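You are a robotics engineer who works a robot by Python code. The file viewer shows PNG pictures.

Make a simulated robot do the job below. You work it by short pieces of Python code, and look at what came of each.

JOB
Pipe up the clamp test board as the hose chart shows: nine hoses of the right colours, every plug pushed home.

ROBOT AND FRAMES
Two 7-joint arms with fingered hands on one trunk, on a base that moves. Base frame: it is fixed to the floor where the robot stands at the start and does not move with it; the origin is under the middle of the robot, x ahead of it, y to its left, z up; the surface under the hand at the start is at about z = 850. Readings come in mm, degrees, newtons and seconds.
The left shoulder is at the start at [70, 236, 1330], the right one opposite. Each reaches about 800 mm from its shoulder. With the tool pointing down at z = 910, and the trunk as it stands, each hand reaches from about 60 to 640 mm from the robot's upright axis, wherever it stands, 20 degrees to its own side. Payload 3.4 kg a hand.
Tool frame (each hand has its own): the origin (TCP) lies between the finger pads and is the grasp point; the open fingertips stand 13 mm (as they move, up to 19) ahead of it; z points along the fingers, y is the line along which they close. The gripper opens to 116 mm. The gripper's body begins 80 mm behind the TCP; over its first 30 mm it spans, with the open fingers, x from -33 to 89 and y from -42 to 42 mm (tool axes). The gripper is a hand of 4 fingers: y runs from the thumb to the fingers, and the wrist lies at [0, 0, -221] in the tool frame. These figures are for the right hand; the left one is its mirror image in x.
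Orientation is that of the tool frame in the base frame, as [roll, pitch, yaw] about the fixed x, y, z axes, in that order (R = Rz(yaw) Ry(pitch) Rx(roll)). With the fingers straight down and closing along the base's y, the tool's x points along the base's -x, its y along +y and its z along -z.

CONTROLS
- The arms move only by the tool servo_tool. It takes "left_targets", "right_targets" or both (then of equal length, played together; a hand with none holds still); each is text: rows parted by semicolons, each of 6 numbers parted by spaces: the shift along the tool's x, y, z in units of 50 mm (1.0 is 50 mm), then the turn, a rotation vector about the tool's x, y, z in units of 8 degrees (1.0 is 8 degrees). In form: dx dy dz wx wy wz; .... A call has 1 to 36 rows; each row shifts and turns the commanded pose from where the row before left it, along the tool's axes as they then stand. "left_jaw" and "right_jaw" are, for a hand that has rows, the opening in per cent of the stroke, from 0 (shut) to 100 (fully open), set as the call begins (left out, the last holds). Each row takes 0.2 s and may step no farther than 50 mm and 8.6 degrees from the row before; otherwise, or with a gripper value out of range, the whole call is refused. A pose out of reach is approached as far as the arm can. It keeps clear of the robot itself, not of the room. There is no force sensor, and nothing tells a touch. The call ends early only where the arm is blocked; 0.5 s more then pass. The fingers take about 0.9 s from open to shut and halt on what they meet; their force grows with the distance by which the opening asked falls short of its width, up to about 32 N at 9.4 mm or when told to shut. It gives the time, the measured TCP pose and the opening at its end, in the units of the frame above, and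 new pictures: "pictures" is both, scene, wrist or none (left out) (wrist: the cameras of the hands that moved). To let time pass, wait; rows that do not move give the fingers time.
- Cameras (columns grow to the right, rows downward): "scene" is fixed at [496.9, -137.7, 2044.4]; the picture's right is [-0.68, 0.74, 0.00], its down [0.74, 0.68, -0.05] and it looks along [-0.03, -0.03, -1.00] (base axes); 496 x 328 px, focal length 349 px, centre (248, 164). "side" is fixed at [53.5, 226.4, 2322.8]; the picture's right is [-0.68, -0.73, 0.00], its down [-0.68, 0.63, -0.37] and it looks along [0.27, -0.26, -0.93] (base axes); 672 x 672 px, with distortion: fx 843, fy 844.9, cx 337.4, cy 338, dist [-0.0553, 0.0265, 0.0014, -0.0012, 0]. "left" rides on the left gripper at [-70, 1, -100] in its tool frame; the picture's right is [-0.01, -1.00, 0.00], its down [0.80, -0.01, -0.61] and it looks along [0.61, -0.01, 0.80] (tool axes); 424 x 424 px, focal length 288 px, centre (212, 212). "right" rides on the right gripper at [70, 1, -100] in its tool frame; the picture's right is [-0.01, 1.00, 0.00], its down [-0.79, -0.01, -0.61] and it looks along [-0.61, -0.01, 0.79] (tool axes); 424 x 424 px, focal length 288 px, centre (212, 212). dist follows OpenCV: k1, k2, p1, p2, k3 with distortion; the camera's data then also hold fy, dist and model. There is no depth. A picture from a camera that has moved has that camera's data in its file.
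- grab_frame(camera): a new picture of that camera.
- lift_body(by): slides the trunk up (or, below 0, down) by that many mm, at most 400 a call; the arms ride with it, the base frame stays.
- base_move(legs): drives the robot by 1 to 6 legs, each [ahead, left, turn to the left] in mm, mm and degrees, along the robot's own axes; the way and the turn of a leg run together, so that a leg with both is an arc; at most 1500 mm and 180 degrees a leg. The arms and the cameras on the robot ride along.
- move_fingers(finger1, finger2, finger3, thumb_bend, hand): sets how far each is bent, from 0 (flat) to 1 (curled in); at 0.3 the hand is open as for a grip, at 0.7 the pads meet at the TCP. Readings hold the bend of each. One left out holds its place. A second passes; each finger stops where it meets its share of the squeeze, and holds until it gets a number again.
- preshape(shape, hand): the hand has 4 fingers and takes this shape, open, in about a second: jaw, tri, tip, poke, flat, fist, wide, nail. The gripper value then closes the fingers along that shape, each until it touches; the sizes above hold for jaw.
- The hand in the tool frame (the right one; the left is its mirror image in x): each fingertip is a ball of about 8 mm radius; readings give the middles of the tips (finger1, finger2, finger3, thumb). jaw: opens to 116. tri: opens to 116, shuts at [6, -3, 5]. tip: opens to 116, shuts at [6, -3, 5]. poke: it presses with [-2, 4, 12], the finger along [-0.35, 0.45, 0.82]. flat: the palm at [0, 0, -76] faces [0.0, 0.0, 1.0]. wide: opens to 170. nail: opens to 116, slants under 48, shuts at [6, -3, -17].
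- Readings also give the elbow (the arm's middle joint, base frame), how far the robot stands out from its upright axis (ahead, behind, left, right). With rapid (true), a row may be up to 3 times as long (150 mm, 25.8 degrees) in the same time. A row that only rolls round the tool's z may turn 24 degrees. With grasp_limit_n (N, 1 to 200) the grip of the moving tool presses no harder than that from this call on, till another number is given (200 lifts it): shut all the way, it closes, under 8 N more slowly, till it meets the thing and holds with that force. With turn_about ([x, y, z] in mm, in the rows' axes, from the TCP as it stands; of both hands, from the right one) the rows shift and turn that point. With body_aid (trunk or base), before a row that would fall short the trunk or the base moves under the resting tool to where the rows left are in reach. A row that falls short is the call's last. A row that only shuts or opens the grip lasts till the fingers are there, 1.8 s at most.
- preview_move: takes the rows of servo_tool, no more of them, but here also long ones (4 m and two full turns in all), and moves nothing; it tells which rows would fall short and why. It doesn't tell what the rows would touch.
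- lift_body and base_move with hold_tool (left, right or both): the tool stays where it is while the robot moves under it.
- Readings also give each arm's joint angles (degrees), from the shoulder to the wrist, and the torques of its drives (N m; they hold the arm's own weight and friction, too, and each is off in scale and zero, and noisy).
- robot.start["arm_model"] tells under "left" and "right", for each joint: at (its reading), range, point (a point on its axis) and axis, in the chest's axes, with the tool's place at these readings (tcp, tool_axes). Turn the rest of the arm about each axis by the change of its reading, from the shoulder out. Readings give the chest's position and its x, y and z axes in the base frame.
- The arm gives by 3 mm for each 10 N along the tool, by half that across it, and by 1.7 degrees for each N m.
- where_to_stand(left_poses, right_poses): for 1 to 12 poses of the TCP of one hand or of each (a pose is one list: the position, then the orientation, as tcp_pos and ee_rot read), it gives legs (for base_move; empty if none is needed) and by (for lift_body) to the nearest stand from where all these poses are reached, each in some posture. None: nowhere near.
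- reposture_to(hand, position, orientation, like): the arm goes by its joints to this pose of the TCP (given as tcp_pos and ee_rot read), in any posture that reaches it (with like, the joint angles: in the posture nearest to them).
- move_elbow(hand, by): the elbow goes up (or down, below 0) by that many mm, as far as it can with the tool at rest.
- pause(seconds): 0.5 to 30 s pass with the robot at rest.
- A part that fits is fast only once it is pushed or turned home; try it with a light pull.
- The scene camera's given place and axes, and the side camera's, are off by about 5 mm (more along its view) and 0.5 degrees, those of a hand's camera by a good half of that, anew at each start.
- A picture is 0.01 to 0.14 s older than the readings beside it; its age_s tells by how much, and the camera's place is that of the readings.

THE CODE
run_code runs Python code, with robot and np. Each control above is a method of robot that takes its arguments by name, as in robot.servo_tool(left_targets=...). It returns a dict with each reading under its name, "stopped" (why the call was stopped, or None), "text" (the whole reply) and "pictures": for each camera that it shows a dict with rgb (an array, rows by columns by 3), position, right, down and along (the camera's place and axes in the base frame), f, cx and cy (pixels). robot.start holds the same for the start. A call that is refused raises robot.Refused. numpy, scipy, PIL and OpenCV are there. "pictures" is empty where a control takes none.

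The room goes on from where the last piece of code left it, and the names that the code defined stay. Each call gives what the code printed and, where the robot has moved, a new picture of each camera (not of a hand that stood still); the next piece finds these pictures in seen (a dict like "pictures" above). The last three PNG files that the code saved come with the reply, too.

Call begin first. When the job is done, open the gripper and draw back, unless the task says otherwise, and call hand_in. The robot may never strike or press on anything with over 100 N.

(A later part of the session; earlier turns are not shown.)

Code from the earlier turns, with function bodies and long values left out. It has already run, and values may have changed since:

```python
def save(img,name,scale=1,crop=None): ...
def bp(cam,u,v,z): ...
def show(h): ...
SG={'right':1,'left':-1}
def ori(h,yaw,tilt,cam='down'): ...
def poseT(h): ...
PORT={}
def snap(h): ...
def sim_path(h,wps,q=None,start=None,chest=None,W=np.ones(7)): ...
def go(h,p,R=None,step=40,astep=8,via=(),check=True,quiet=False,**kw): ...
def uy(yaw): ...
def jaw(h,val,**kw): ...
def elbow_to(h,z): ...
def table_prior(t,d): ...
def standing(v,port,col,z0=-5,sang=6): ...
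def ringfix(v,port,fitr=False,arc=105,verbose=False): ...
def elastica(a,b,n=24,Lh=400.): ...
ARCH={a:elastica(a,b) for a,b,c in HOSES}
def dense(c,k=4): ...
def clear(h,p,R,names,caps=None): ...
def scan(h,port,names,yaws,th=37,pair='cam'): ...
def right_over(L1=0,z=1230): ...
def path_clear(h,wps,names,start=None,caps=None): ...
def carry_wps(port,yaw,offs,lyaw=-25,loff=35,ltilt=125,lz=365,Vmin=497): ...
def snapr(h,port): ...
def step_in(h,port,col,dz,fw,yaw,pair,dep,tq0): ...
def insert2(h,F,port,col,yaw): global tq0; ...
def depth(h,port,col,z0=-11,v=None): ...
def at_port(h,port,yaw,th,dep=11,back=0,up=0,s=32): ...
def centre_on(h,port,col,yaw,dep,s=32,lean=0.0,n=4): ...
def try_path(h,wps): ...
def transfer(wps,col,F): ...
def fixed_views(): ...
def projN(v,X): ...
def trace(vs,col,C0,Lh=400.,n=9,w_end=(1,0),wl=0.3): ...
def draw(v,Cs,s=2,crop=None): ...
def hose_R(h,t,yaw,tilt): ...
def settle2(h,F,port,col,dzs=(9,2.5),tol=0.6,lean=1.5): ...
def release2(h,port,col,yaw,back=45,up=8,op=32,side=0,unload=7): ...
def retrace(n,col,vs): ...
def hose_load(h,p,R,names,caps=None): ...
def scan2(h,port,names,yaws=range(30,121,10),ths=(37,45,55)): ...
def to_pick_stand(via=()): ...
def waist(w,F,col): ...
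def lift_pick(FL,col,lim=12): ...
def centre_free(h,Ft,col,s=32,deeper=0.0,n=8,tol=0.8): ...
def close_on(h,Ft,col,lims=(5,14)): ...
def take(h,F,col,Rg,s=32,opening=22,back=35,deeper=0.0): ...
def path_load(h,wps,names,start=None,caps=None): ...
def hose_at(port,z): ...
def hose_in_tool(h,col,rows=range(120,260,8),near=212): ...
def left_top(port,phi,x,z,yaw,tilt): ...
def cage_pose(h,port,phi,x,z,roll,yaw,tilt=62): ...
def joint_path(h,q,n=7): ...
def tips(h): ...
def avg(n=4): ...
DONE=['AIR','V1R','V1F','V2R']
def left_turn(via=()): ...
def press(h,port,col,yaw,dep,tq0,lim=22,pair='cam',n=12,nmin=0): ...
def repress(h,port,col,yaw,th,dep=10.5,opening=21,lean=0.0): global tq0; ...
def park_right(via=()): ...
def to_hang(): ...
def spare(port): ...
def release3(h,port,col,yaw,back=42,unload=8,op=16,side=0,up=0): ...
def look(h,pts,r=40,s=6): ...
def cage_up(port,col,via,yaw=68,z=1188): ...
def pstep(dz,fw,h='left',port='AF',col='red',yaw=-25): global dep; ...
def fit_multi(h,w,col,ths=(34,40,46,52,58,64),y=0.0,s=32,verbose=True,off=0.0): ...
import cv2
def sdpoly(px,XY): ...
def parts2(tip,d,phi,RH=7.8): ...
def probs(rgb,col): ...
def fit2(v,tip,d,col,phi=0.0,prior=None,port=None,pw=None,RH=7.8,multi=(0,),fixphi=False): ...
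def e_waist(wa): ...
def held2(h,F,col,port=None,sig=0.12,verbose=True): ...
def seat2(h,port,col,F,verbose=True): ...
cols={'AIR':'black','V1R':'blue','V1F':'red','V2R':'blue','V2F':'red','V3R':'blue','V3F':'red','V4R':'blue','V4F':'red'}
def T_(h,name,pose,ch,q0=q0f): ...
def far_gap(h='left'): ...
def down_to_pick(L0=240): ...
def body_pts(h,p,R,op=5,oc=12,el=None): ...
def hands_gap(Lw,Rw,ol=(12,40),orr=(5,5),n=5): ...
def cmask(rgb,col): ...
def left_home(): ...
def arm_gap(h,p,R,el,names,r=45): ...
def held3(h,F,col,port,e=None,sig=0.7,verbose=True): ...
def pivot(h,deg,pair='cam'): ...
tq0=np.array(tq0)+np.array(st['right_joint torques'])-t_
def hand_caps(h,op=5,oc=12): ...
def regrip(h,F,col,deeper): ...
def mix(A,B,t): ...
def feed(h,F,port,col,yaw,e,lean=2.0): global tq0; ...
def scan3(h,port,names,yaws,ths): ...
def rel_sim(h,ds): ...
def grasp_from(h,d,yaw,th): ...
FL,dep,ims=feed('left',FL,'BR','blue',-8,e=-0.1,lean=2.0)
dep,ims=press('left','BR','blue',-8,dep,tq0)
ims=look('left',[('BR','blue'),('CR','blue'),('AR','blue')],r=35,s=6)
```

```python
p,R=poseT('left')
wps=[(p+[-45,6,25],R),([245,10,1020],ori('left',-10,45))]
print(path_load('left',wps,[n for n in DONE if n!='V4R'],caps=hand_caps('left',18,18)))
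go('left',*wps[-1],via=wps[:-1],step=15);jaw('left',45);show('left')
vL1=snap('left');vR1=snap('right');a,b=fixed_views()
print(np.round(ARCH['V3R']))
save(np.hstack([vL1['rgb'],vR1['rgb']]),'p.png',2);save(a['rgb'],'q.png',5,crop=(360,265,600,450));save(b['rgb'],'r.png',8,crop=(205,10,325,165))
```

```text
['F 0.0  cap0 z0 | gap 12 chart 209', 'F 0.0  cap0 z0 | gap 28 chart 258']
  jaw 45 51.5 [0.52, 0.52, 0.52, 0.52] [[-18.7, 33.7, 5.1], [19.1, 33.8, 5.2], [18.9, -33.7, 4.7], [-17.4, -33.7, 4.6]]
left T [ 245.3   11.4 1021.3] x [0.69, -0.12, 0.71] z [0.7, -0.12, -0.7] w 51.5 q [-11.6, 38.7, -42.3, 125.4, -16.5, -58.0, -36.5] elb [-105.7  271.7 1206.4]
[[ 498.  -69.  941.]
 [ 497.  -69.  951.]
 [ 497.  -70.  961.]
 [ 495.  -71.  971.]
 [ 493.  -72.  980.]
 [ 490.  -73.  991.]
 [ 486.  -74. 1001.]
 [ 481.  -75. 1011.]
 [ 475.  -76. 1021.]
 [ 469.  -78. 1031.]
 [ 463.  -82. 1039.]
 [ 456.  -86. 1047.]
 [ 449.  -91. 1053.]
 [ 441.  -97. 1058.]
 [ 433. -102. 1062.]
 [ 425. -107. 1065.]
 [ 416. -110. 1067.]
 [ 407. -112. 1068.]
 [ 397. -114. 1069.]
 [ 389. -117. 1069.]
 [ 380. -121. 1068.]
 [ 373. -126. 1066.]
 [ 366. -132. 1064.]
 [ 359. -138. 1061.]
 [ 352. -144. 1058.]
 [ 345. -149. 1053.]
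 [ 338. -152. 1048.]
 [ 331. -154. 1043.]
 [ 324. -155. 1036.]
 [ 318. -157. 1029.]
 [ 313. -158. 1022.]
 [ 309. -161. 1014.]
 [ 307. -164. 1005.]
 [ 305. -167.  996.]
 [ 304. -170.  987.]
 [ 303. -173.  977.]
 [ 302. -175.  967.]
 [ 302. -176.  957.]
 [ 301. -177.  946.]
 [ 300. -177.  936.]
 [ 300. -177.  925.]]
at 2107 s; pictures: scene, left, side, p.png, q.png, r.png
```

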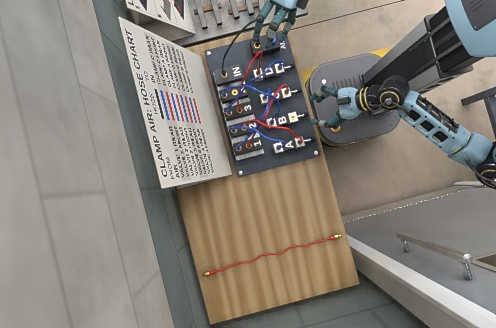

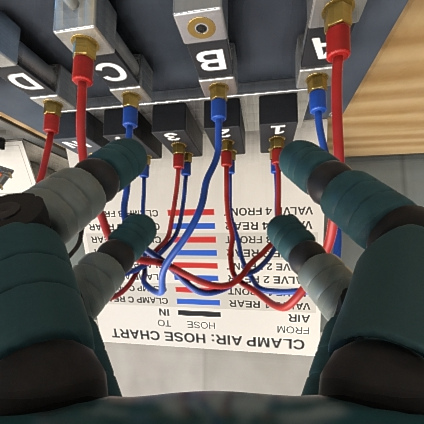

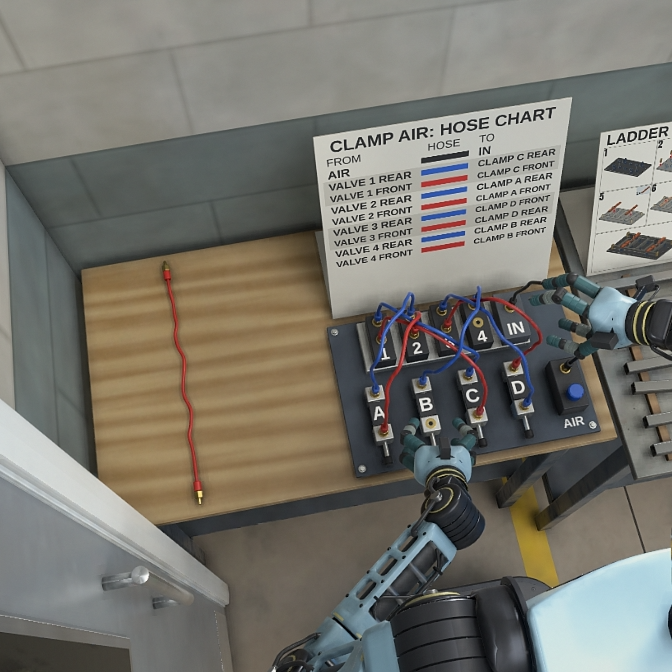

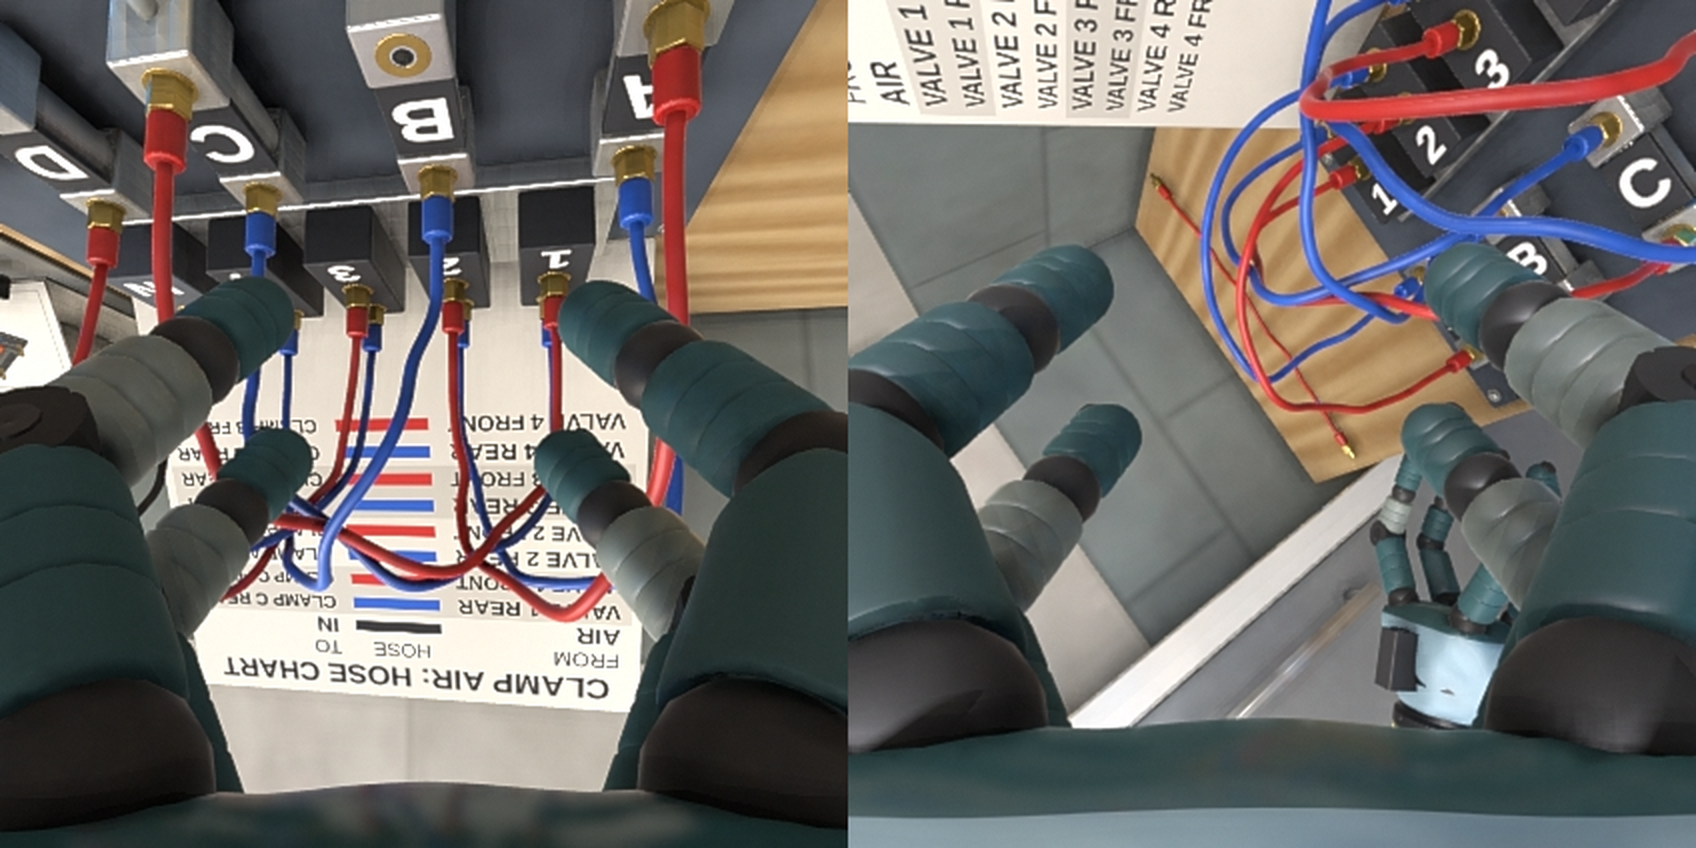

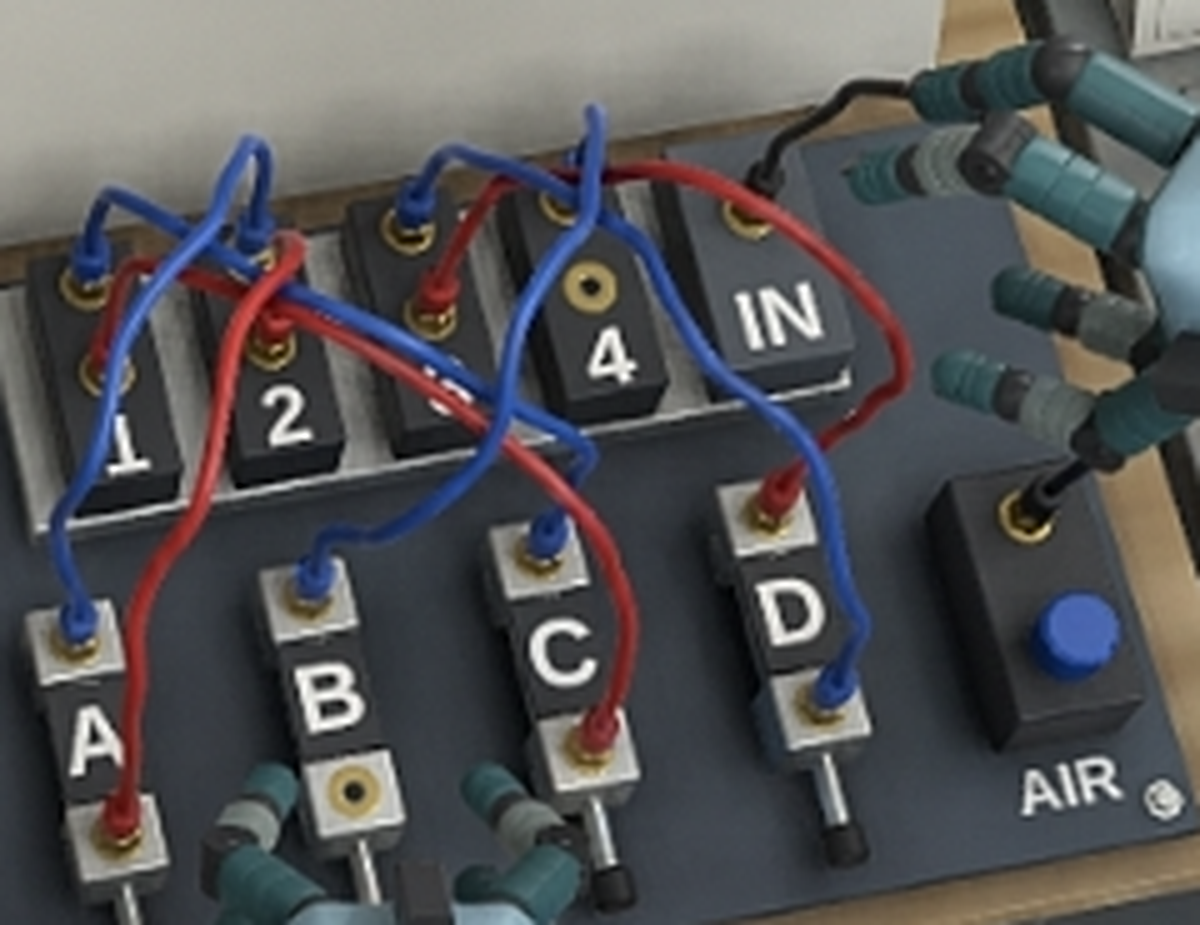

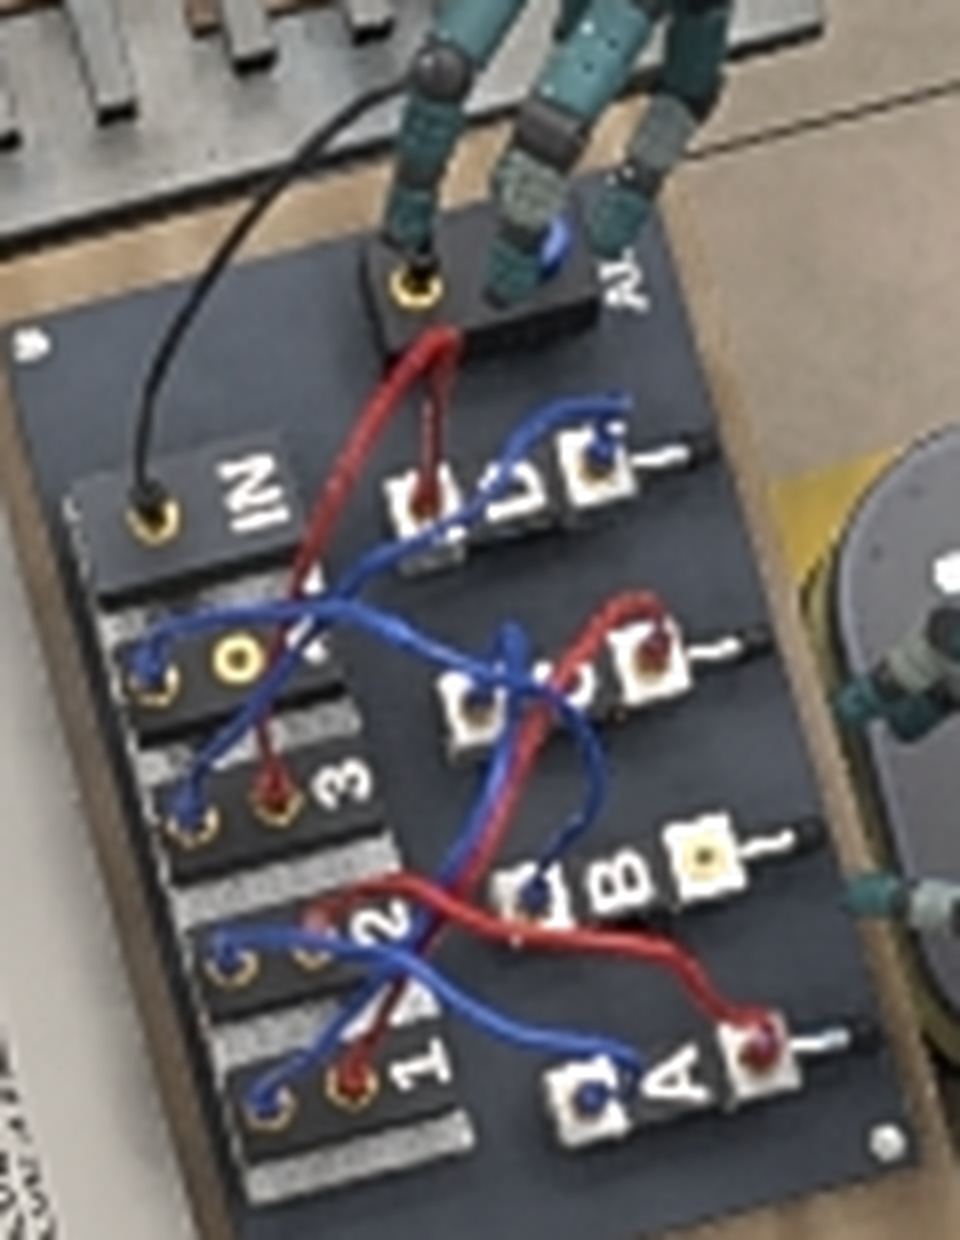

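```python
ARCH['V4R']=np.array([(499,-130,941),(495,-132,1000),(465,-130,1060),(425,-118,1085),(385,-85,1080),(350,-55,1050),(345,-30,1000),(365,-12,960),(371,-7,925)],float)
vs=[vL1,vR1,a,b]
for n in ('V4R','V3R','V3F','V1F','V1R'):
    old=ARCH[n].copy();C=retrace(n,cols[n],vs);k=C[:,2].argmax();print(n,'top',C[k],'shift',np.abs(C-old).max().round() if len(old)==len(C) else '')
Cs=[ARCH[n] for n in DONE]
save(np.hstack([draw(vL1,Cs,2),draw(vR1,Cs,2)]),'p.png');save(draw(a,Cs,5,(360,265,600,450)),'q.png');save(draw(b,Cs,7,(205,10,325,165)),'r.png')
scan3('right','V4F',DONE,range(20,121,10),(40,45,50,55,60))
scan3('left','V4F',DONE,range(-40,41,10),(45,55,60))
```

```text
V4R top [ 400.6  -69.7 1081.5] shift 
V3R top [ 390.1 -117.  1067.7] shift 11.0
V3F top [ 418.1 -135.1 1095.1] shift 13.0
V1F top [ 393.4  -13.1 1070. ] shift 26.0
V1R top [ 398.2  -17.8 1079.5] shift 11.0
V4F right ['V4R']
  th 40 20:9.0V4R/9.0(-25) 30:9.0V4R/9.0(-39) 40:6.2V4R/9.0(-23) 50:4.4V4R/8.9(-16) 60:3.2V4R/5.5(-31) 70:2.3V4R/2.8(-39) 80:1.6V4R/8.9(-40) 90:9.0V4R/9.0(-37) 100:9.0V4R/9.0(-29) 110:9.0V4R/9.0(-22) 120:9.0V4R/9.0(-19)
  th 45 20:9.0V4R/9.0(-21) 30:6.8V4R/9.0(-38) 40:3.9V4R/9.0(-25) 50:3.5V4R/7.0(-26) 60:2.8V4R/5.1(-35) 70:2.4V4R/3.3(-26) 80:2.0V4R/2.1(-27) 90:9.0V4R/9.0(-33) 100:9.0V4R/9.0(-29) 110:9.0V4R/9.0(-20) 120:9.0V4R/9.0(-22)
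  th 50 20:8.4V4R/9.0(-17) 30:4.2V4R/9.0(-36) 40:2.6V4R/9.0(-25) 50:2.6V4R/5.6(-34) 60:2.3V4R/4.4(-21) 70:2.5AIR/3.5(-13) 80:2.0V4R/2.6(-25) 90:9.0V4R/9.0(-22) 100:9.0V4R/9.0(-21) 110:9.0V4R/9.0(-23) 120:9.0V4R/9.0(-21)
  th 55 20:4.2V4R/4.8(-17) 30:2.5V4R/7.6(-36) 40:1.8V4R/6.5(-25) 50:1.5V4R/4.2(-36) 60:4.9AIR/9.0(-15) 70:8.8AIR/9.0(-10) 80:3.3AIR/3.0(-22) 90:9.0V4R/9.0(-19) 100:9.0V4R/9.0(-13) 110:9.0V4R/9.0(-21) 120:9.0V4R/9.0(-21)
  th 60 20:2.0V4R/1.9(-17) 30:1.6V4R/3.7(-36) 40:1.1V4R/4.1(-25) 50:0.9V4R/3.8(-34) 60:9.0AIR/9.0(-15) 70:9.0AIR/9.0(-9) 80:9.0AIR/9.0(-18) 90:3.7V4R/9.0(-20) 100:9.0V4R/9.0(-10) 110:9.0V4R/9.0(-18) 120:9.0V4R/9.0(-20)
V4F left ['V4R']
  th 45 -40:6.6V3F/9.0(-40) -30:5.4V4R/9.0(-21) -20:9.0V4R/9.0(-12) -10:9.0V4R/9.0(-21) 0:9.0V4R/0.7(-34) 10:9.0V4R/9.0(-32) 20:9.0V4R/9.0(-21) 30:6.8V4R/9.0(-38) 40:3.9V4R/9.0(-25)
  th 55 -40:9.0V3F/9.0(-37) -30:9.0V3F/9.0(-40) -20:3.6V4R/6.0(-29) -10:4.6V4R/2.4(-14) 0:3.1V4R/0.3(-18) 10:4.3V4R/0.9(-40) 20:4.2V4R/4.8(-17) 30:2.5V4R/7.6(-36) 40:1.8V4R/6.5(-25)
  th 60 -40:9.0V3F/9.0(-40) -30:9.0V3F/9.0(-29) -20:1.7V4R/3.0(-36) -10:2.0V4R/1.3(-18) 0:1.6V4R/0.3(-14) 10:1.8V4R/0.6(-38) 20:2.0V4R/1.9(-17) 30:1.6V4R/3.7(-36) 40:1.1V4R/4.1(-25)
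at 2107 s; pictures: p.png, q.png, r.png
```

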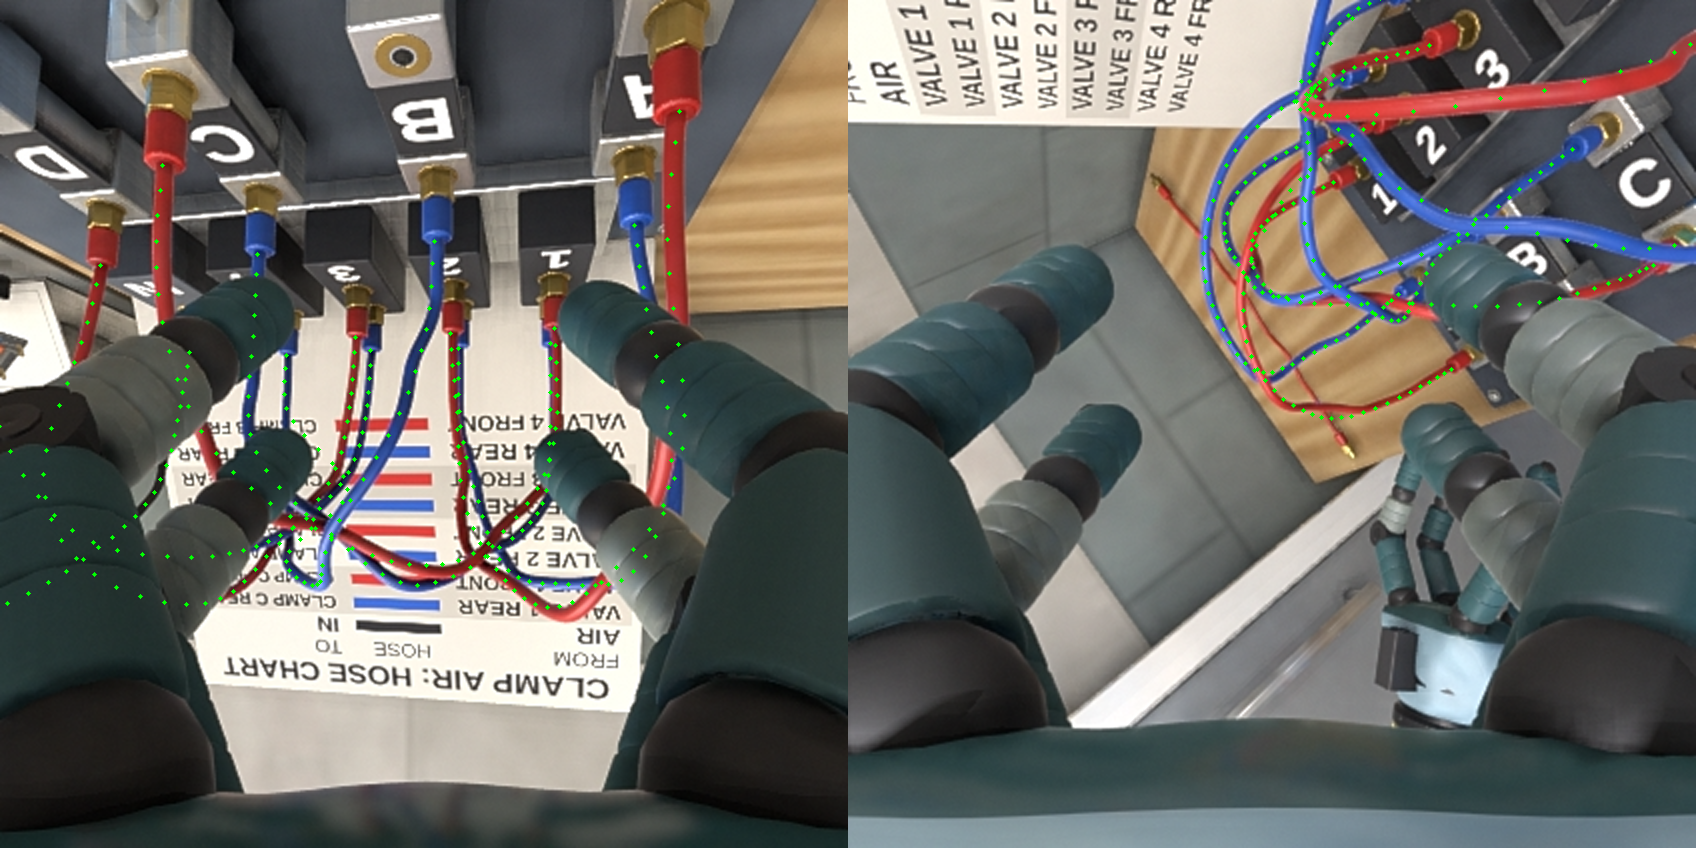

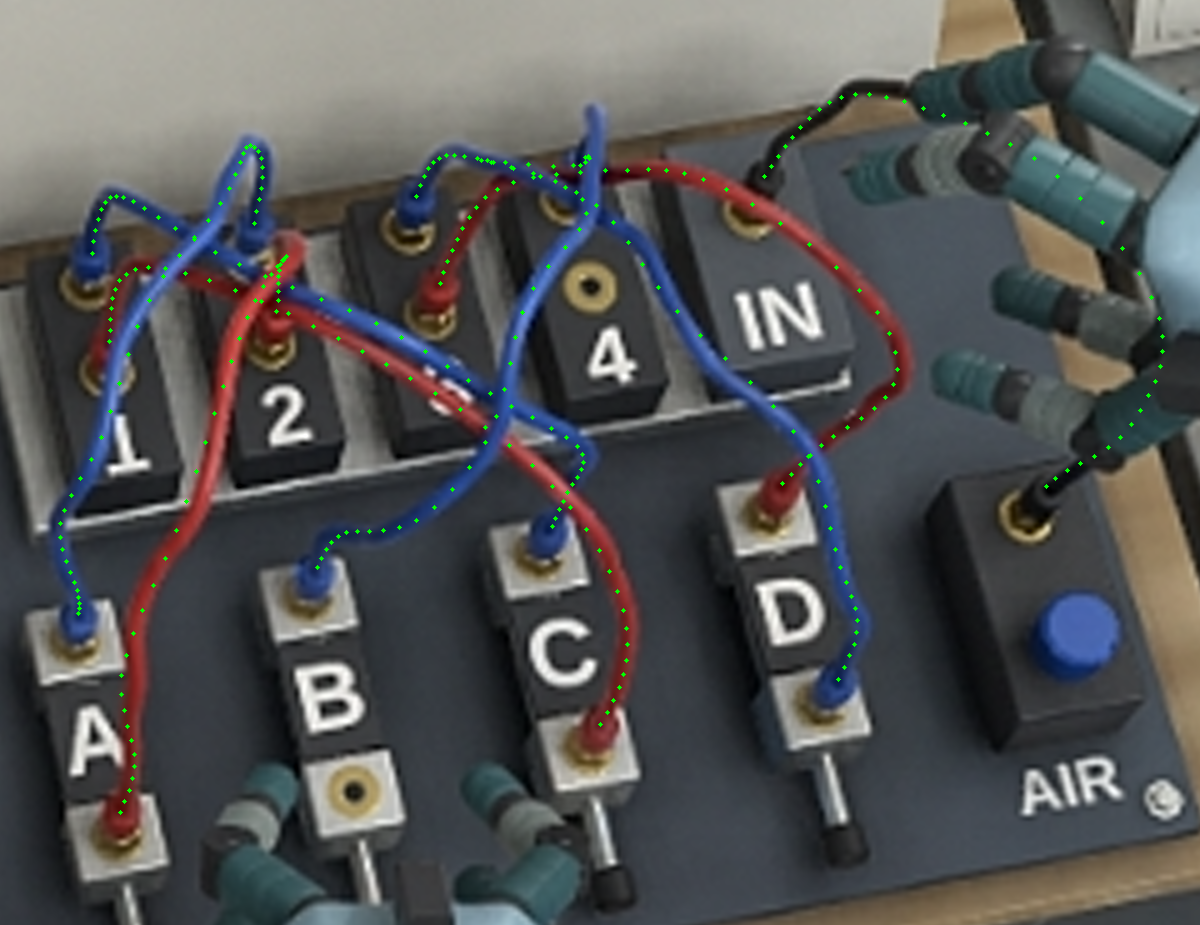

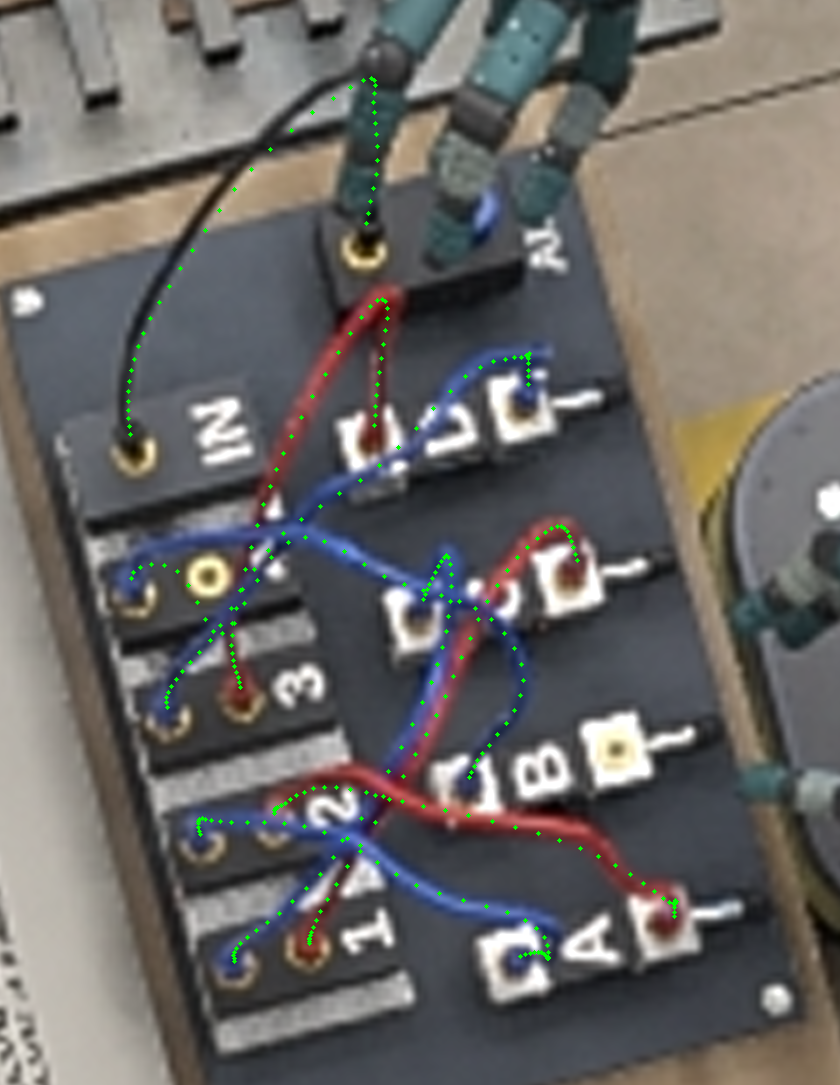

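```python
S=lambda x,y:(b,205+x/8,10+y/8);A_=lambda x,y:(a,360+x/5,265+y/5)
for sp in ((165,632),(200,618),(230,612),(270,606),(300,603),(340,606),(400,632)):
    out=[]
    for z in range(960,1130,20):
        X=bp(*S(*sp),z);u=projN(a,X[None])[0];l=projN(vL1,X[None])[0];out.append('%d:(%d,%d|%d,%d)'%(z,(u[0]-360)*5,(u[1]-265)*5,l[0]*2,l[1]*2))
    print(sp,np.round(bp(*S(*sp),1040)),' '.join(out))
```

```text
(165, 632) [ 490. -113. 1040.] 960:(607,162|273,379) 980:(601,141|280,408) 1000:(594,119|286,437) 1020:(588,97|293,467) 1040:(581,74|299,498) 1060:(574,50|306,529) 1080:(567,25|313,560) 1100:(560,0|320,593) 1120:(552,-24|328,625)
(200, 618) [ 477. -115. 1040.] 960:(622,199|261,374) 980:(616,177|268,404) 1000:(609,155|275,435) 1020:(603,132|282,466) 1040:(596,108|289,498) 1060:(589,84|296,530) 1080:(581,60|303,562) 1100:(574,34|311,596) 1120:(566,8|318,630)
(230, 612) [ 466. -114. 1040.] 960:(628,229|254,370) 980:(622,207|261,401) 1000:(616,185|268,433) 1020:(609,162|275,465) 1040:(602,138|282,498) 1060:(595,114|290,531) 1080:(588,89|298,564) 1100:(580,63|305,599) 1120:(572,37|313,633)
(270, 606) [ 451. -113. 1040.] 960:(635,270|244,365) 980:(628,248|252,397) 1000:(622,225|259,430) 1020:(615,202|267,464) 1040:(608,178|275,498) 1060:(601,153|283,532) 1080:(593,128|291,567) 1100:(586,102|299,603) 1120:(578,75|307,639)
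(300, 603) [ 441. -111. 1040.] 960:(638,301|238,360) 980:(631,279|246,394) 1000:(625,255|253,428) 1020:(618,232|261,463) 1040:(611,207|270,498) 1060:(604,182|278,533) 1080:(596,157|286,569) 1100:(589,130|295,606) 1120:(581,103|303,643)
(340, 606) [ 427. -107. 1040.] 960:(634,342|233,354) 980:(628,319|241,389) 1000:(621,296|250,425) 1020:(614,272|258,461) 1040:(607,247|267,498) 1060:(600,222|275,535) 1080:(593,196|284,573) 1100:(585,169|293,611) 1120:(577,141|302,650)
(400, 632) [ 408.  -92. 1040.] 960:(604,402|242,343) 980:(598,379|251,381) 1000:(591,355|260,420) 1020:(585,330|269,459) 1040:(578,305|278,498) 1060:(571,279|287,538) 1080:(563,253|296,578) 1100:(556,225|305,619) 1120:(548,197|315,660)
at 2107 s; pictures: none, as the robot has not moved
```

```python
pts=[PORT['V4R']+[0,0,30],PORT['V4R']+[0,3,60]]+[bp(*S(*sp),z) for sp,z in (((165,632),1003),((200,618),1038),((230,612),1058),((270,606),1073),((300,603),1081),((340,606),1088),((400,632),1092))]
old=ARCH['V4R'];k=np.argmin(np.linalg.norm(old-np.array([385,-62,1075]),axis=1));C=np.vstack([pts,old[k:]]);print(np.round(C));print(np.linalg.norm(np.diff(C,axis=0),axis=1).sum())
ARCH['V4R']=C
save(draw(a,[dense(C,8)],5,(360,265,600,450)),'q.png')
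scan3('right','V4F',DONE,range(25,91,5),(45,50,55,60))
scan3('left','V4F',DONE,range(-20,21,5),(45,50,55,60))
for n in ('V3F','V3R','AIR'): print(n,np.round(ARCH[n][:24:2]).tolist())
```

```text
[[ 499. -129.  941.]
 [ 499. -126.  971.]
 [ 490. -123. 1003.]
 [ 477. -116. 1038.]
 [ 466. -110. 1058.]
 [ 453. -104. 1073.]
 [ 443. -100. 1081.]
 [ 430.  -94. 1088.]
 [ 413.  -79. 1092.]
 [ 387.  -61. 1077.]
 [ 380.  -58. 1074.]
 [ 373.  -56. 1069.]
 [ 367.  -52. 1063.]
 [ 361.  -48. 1056.]
 [ 356.  -43. 1048.]
 [ 352.  -37. 1040.]
 [ 350.  -32. 1032.]
 [ 350.  -27. 1023.]
 [ 351.  -22. 1014.]
 [ 354.  -18. 1005.]
 [ 358.  -15.  996.]
 [ 361.  -13.  987.]
 [ 365.  -11.  977.]
 [ 367.  -10.  967.]
 [ 369.   -9.  957.]
 [ 370.   -8.  946.]
 [ 371.   -7.  936.]
 [ 371.   -7.  925.]]
415.38469253166653
V4F right ['V4R']
  th 45 25:6.3V4R/9.0(-29) 30:2.1V4R/9.0(-38) 35:1.4V4R/9.0(-33) 40:0.8V4R/9.0(-25) 45:0.7V4R/4.5(-16) 50:0.5V4R/3.9(-26) 55:0.5V4R/3.8(-37) 60:0.6V4R/3.4(-35) 65:0.9AIR/2.7(-29) 70:1.0AIR/1.9(-26) 75:0.9AIR/1.9(-26) 80:0.8V4R/1.8(-27) 85:0.9V4R/9.0(-30) 90:9.0V4R/9.0(-33)
  th 50 25:1.5V4R/7.1(-27) 30:1.0V3F/9.0(-36) 35:0.7V3F/7.6(-35) 40:0.4V3F/3.7(-25) 45:0.3AIR/3.1(-20) 50:0.4AIR/2.5(-34) 55:0.4AIR/2.0(-34) 60:1.3AIR/2.3(-21) 65:2.3AIR/2.9(-13) 70:2.5AIR/2.7(-13) 75:2.1AIR/2.1(-19) 80:1.3AIR/1.6(-25) 85:1.0AIR/9.0(-23) 90:9.0V4R/9.0(-22)
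  th 55 25:1.2V3F/1.7(-26) 30:1.2V3F/2.4(-36) 35:0.5V3F/2.6(-35) 40:0.4V3F/2.4(-25) 45:0.3AIR/1.7(-20) 50:0.4AIR/1.1(-36) 55:0.4AIR/4.3(-30) 60:4.9AIR/9.0(-15) 65:8.7AIR/9.0(-5) 70:8.8AIR/9.0(-10) 75:6.2AIR/6.1(-16) 80:3.3AIR/3.0(-22) 85:1.2AIR/8.6(-25) 90:4.6V4R/9.0(-19)
  th 60 25:1.1V3F/1.1(-26) 30:1.1V3F/1.1(-36) 35:0.6V3F/0.6(-35) 40:0.5V3F/0.6(-25) 45:0.4V3F/0.4(-19) 50:0.5AIR/3.8(-34) 55:1.9AIR/9.0(-31) 60:9.0AIR/9.0(-15) 65:9.0AIR/9.0(-5) 70:9.0AIR/9.0(-9) 75:9.0AIR/9.0(-12) 80:9.0AIR/9.0(-18) 85:3.2AIR/2.7(-23) 90:1.5AIR/9.0(-20)
V4F left ['V4R']
  th 45 -20:6.8V4R/9.0(-12) -15:9.0V4R/9.0(-16) -10:9.0V4R/9.0(-21) -5:9.0V4R/1.5(-27) 0:9.0V4R/0.4(-34) 5:9.0V4R/0.5(-39) 10:9.0V4R/0.5(-32) 15:9.0V4R/9.0(-23) 20:9.0V4R/9.0(-21)
  th 50 -20:1.0V4R/6.9(-21) -15:1.8V4R/3.3(-15) -10:2.3V4R/2.0(-11) -5:2.3V4R/0.4(-17) 0:1.8V4R/0.3(-25) 5:1.3V4R/0.4(-34) 10:2.0V4R/0.5(-37) 15:2.3V4R/1.1(-27) 20:2.1V4R/2.5(-17)
  th 55 -20:0.5V1R/2.2(-29) -15:0.4V1R/1.3(-22) -10:0.4V4R/0.3(-14) -5:0.3V1R/0.3(-9) 0:0.3V3R/0.3(-18) 5:0.4V3R/0.4(-29) 10:0.5V3R/0.5(-40) 15:0.4V3R/0.4(-29) 20:0.3V4R/0.6(-17)
  th 60 -20:0.7V1R/0.7(-36) -15:0.6V1R/0.6(-26) -10:0.6V1R/0.6(-18) -5:0.5V1R/0.5(-14) 0:0.3V1R/0.3(-14) 5:0.4V3R/0.4(-26) 10:0.6V3R/0.6(-38) 15:0.5V3R/0.5(-30) 20:0.4V3F/0.4(-17)
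V3F [[463.0, -70.0, 941.0], [463.0, -70.0, 959.0], [464.0, -72.0, 976.0], [464.0, -74.0, 994.0], [463.0, -77.0, 1012.0], [459.0, -83.0, 1031.0], [452.0, -94.0, 1049.0], [444.0, -106.0, 1065.0], [436.0, -116.0, 1079.0], [428.0, -125.0, 1090.0], [418.0, -135.0, 1095.0], [405.0, -150.0, 1093.0]]
V3R [[497.0, -69.0, 941.0], [496.0, -69.0, 960.0], [493.0, -70.0, 979.0], [487.0, -71.0, 997.0], [478.0, -73.0, 1015.0], [467.0, -78.0, 1032.0], [455.0, -87.0, 1046.0], [441.0, -97.0, 1056.0], [426.0, -105.0, 1063.0], [408.0, -110.0, 1067.0], [390.0, -117.0, 1068.0], [372.0, -128.0, 1067.0]]
AIR [[354.0, -266.0, 931.0], [352.0, -268.0, 951.0], [349.0, -272.0, 970.0], [348.0, -275.0, 990.0], [350.0, -277.0, 1011.0], [351.0, -276.0, 1034.0], [352.0, -272.0, 1059.0], [356.0, -266.0, 1081.0], [367.0, -258.0, 1095.0], [385.0, -250.0, 1100.0], [404.0, -241.0, 1097.0], [421.0, -232.0, 1088.0]]
at 2107 s; pictures: q.png
```

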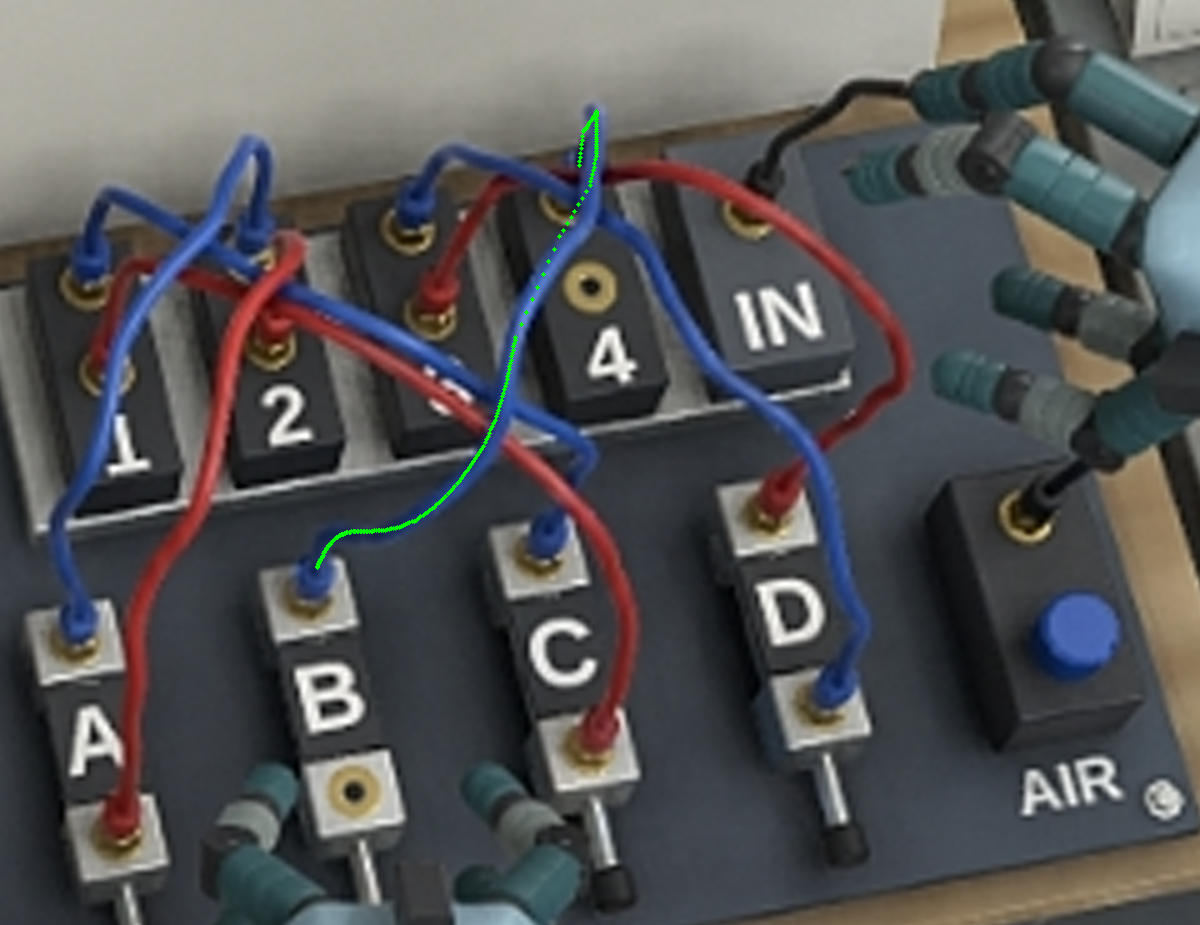

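```python
def sketch(h,p,R,names,caps,yaw,cen,S=2.0,W=600):
    cc={'blue':(40,80,255),'red':(230,40,40),'black':(0,0,0)};ims=[]
    u=uy(yaw);n=uy(yaw+90);zz=np.array([0,0,1.])
    for ex,ey in ((-uy(90),-uy(0)),(-R[:,1]*np.sign(R[:,1]@n),R[:,0]*SG[h]),(u,-zz)):
        im=np.full((W,W,3),255,np.uint8);f=lambda X:(int(W/2+S*(X-cen)@ex),int(W/2+S*(X-cen)@ey))
        for a_,b_,r in caps: cv2.line(im,f(p+R@a_),f(p+R@b_),(150,210,210),max(1,int(2*r*S)))
        for a_,b_,r in caps: cv2.line(im,f(p+R@a_),f(p+R@b_),(60,120,120),1)
        for nm in names:
            c=dense(ARCH[nm],4);cv2.polylines(im,[np.array([f(x) for x in c])],False,cc[cols[nm]],3)
            for e in (c[0],c[-1]): cv2.line(im,f(e),f(e-[0,0,30]),(200,160,0),int(14*S))
            cv2.putText(im,nm,f(c[len(c)//2]),0,0.5,(0,0,0),1)
        ims.append(im)
    return np.hstack(ims)
names=['AIR','V3F','V3R','V4R']
out=[]
for yaw,th in ((45,55),(44,50)):
    p,R=at_port('right','V4F',yaw,th);out.append(sketch('right',p,R,names,hand_caps('right',5,12),yaw,np.array([410,-180,1020.])))
save(np.vstack(out),'p.png');print(hand_caps('right'))
```

```text
[(array([19., 12.,  4.]), array([19. , 20.7, -9. ]), 8.3), (array([19. , 20.7, -9. ]), array([ 19. ,  38.1, -36. ]), 9.5), (array([ 19. ,  38.1, -36. ]), array([ 19.,  33., -80.]), 11), (array([ 19., -12.,   4.]), array([ 19. , -20.7,  -9. ]), 8.3), (array([ 19. , -20.7,  -9. ]), array([ 19. , -38.1, -36. ]), 9.5), (array([ 19. , -38.1, -36. ]), array([ 19., -33., -80.]), 11), (array([-19.,   5.,   4.]), array([-19. ,  14.8,  -9. ]), 8.3), (array([-19. ,  14.8,  -9. ]), array([-19. ,  34.2, -36. ]), 9.5), (array([-19. ,  34.2, -36. ]), array([-19.,  33., -80.]), 11), (array([-19.,  -5.,   4.]), array([-19. , -14.8,  -9. ]), 8.3), (array([-19. , -14.8,  -9. ]), array([-19.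 , -34.2, -36. ]), 9.5), (array([-19. , -34.2, -36. ]), array([-19., -33., -80.]), 11), (array([-10., -19., -95.]), array([ -10.,  -19., -110.]), 24), (array([-10.,  19., -95.]), array([ -10.,   19., -110.]), 24), (array([ 10., -19., -95.]), array([  10.,  -19., -110.]), 24), (array([ 10.,  19., -95.]), array([  10.,   19., -110.]), 24), (array([  72.,   -6., -108.]), array([  72.,    6., -108.]), 16), (array([  30.,    0., -125.]), array([  70.,    0., -112.]), 10), (array([   0.,    0., -130.]), array([   0.,    0., -225.]), 38), (array([-48.,   0., -98.]), array([ -42.,    0., -135.]), 13)]
at 2107 s; pictures: p.png
```

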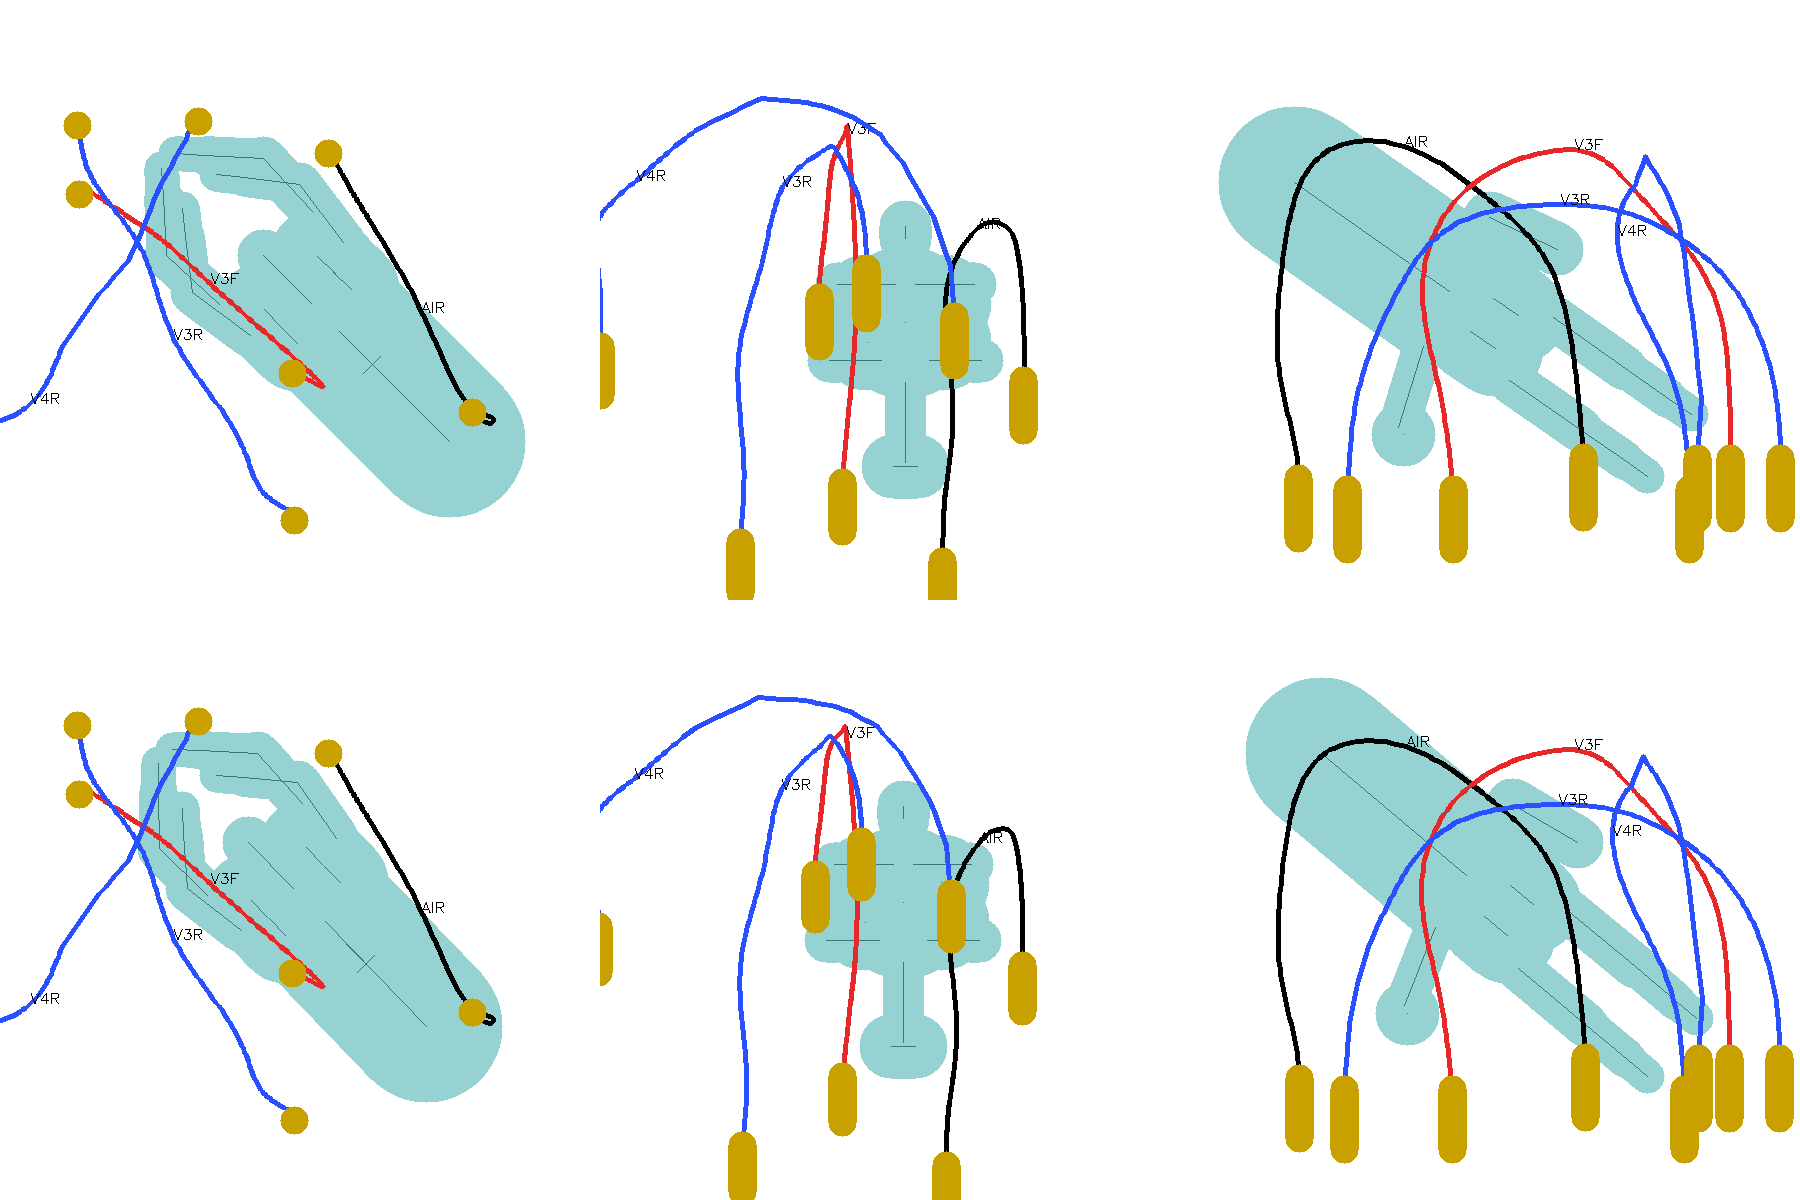

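```python
wps=[([400,-290,1220],poseT('right')[1]),([470,-410,1208],ori('right',40,48))]
print(path_load('right',wps,DONE,caps=hand_caps('right',38,38)))
o=sim_path('right',wps);print([np.round(q).astype(int).tolist() for q,e,_ in o][::3],np.round(o[-1][1]))
go('right',*wps[-1],via=wps[:-1],step=22,astep=6,right_jaw=38);elbow_to('right',1235);show('right')
via=[([255,60,1100],ori('left',-18,42)),([310,165,1135],ori('left',-15,45))]
o=sim_path('left',via+[([480,185,1165],ori('left',0,55))]);print([(np.round(e).astype(int).tolist(),int(q[3])) for q,e,_ in o][::2])
```

```text
['F 0.0  cap0 z0 | gap 57 chart 227', 'F 0.0  cap0 z0 | gap 91 chart 153']
[[51, 53, -65, 116, -121, 44, 22], [53, 58, -63, 113, -109, 42, 12], [54, 62, -61, 109, -97, 42, 0], [54, 64, -59, 105, -91, 43, 1], [53, 64, -59, 103, -90, 42, 10], [53, 64, -58, 100, -88, 42, 19], [54, 64, -58, 97, -87, 43, 28], [54, 63, -58, 94, -86, 43, 38], [55, 63, -58, 90, -85, 45, 47], [56, 62, -58, 86, -84, 46, 56]] [  47. -584. 1362.]
right T [ 471.2 -408.9 1205.2] x [-0.51, -0.42, -0.75] z [0.57, 0.48, -0.67] w 45.1 q [30.7, 28.3, 0.2, 85.4, -121.5, 79.3, 51.6] elb [  59.2 -485.4 1241.5]
[([-98, 285, 1218], 127), ([-88, 310, 1239], 132), ([-78, 334, 1266], 136), ([-73, 353, 1294], 138), ([-71, 367, 1320], 136), ([-69, 378, 1349], 134), ([-64, 386, 1381], 132), ([-64, 383, 1368], 128), ([-55, 370, 1330], 124), ([-40, 355, 1304], 118), ([-22, 340, 1285], 113), ([-1, 323, 1271], 107), ([20, 305, 1262], 101)]
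at 2114 s; pictures: scene, right, side
```

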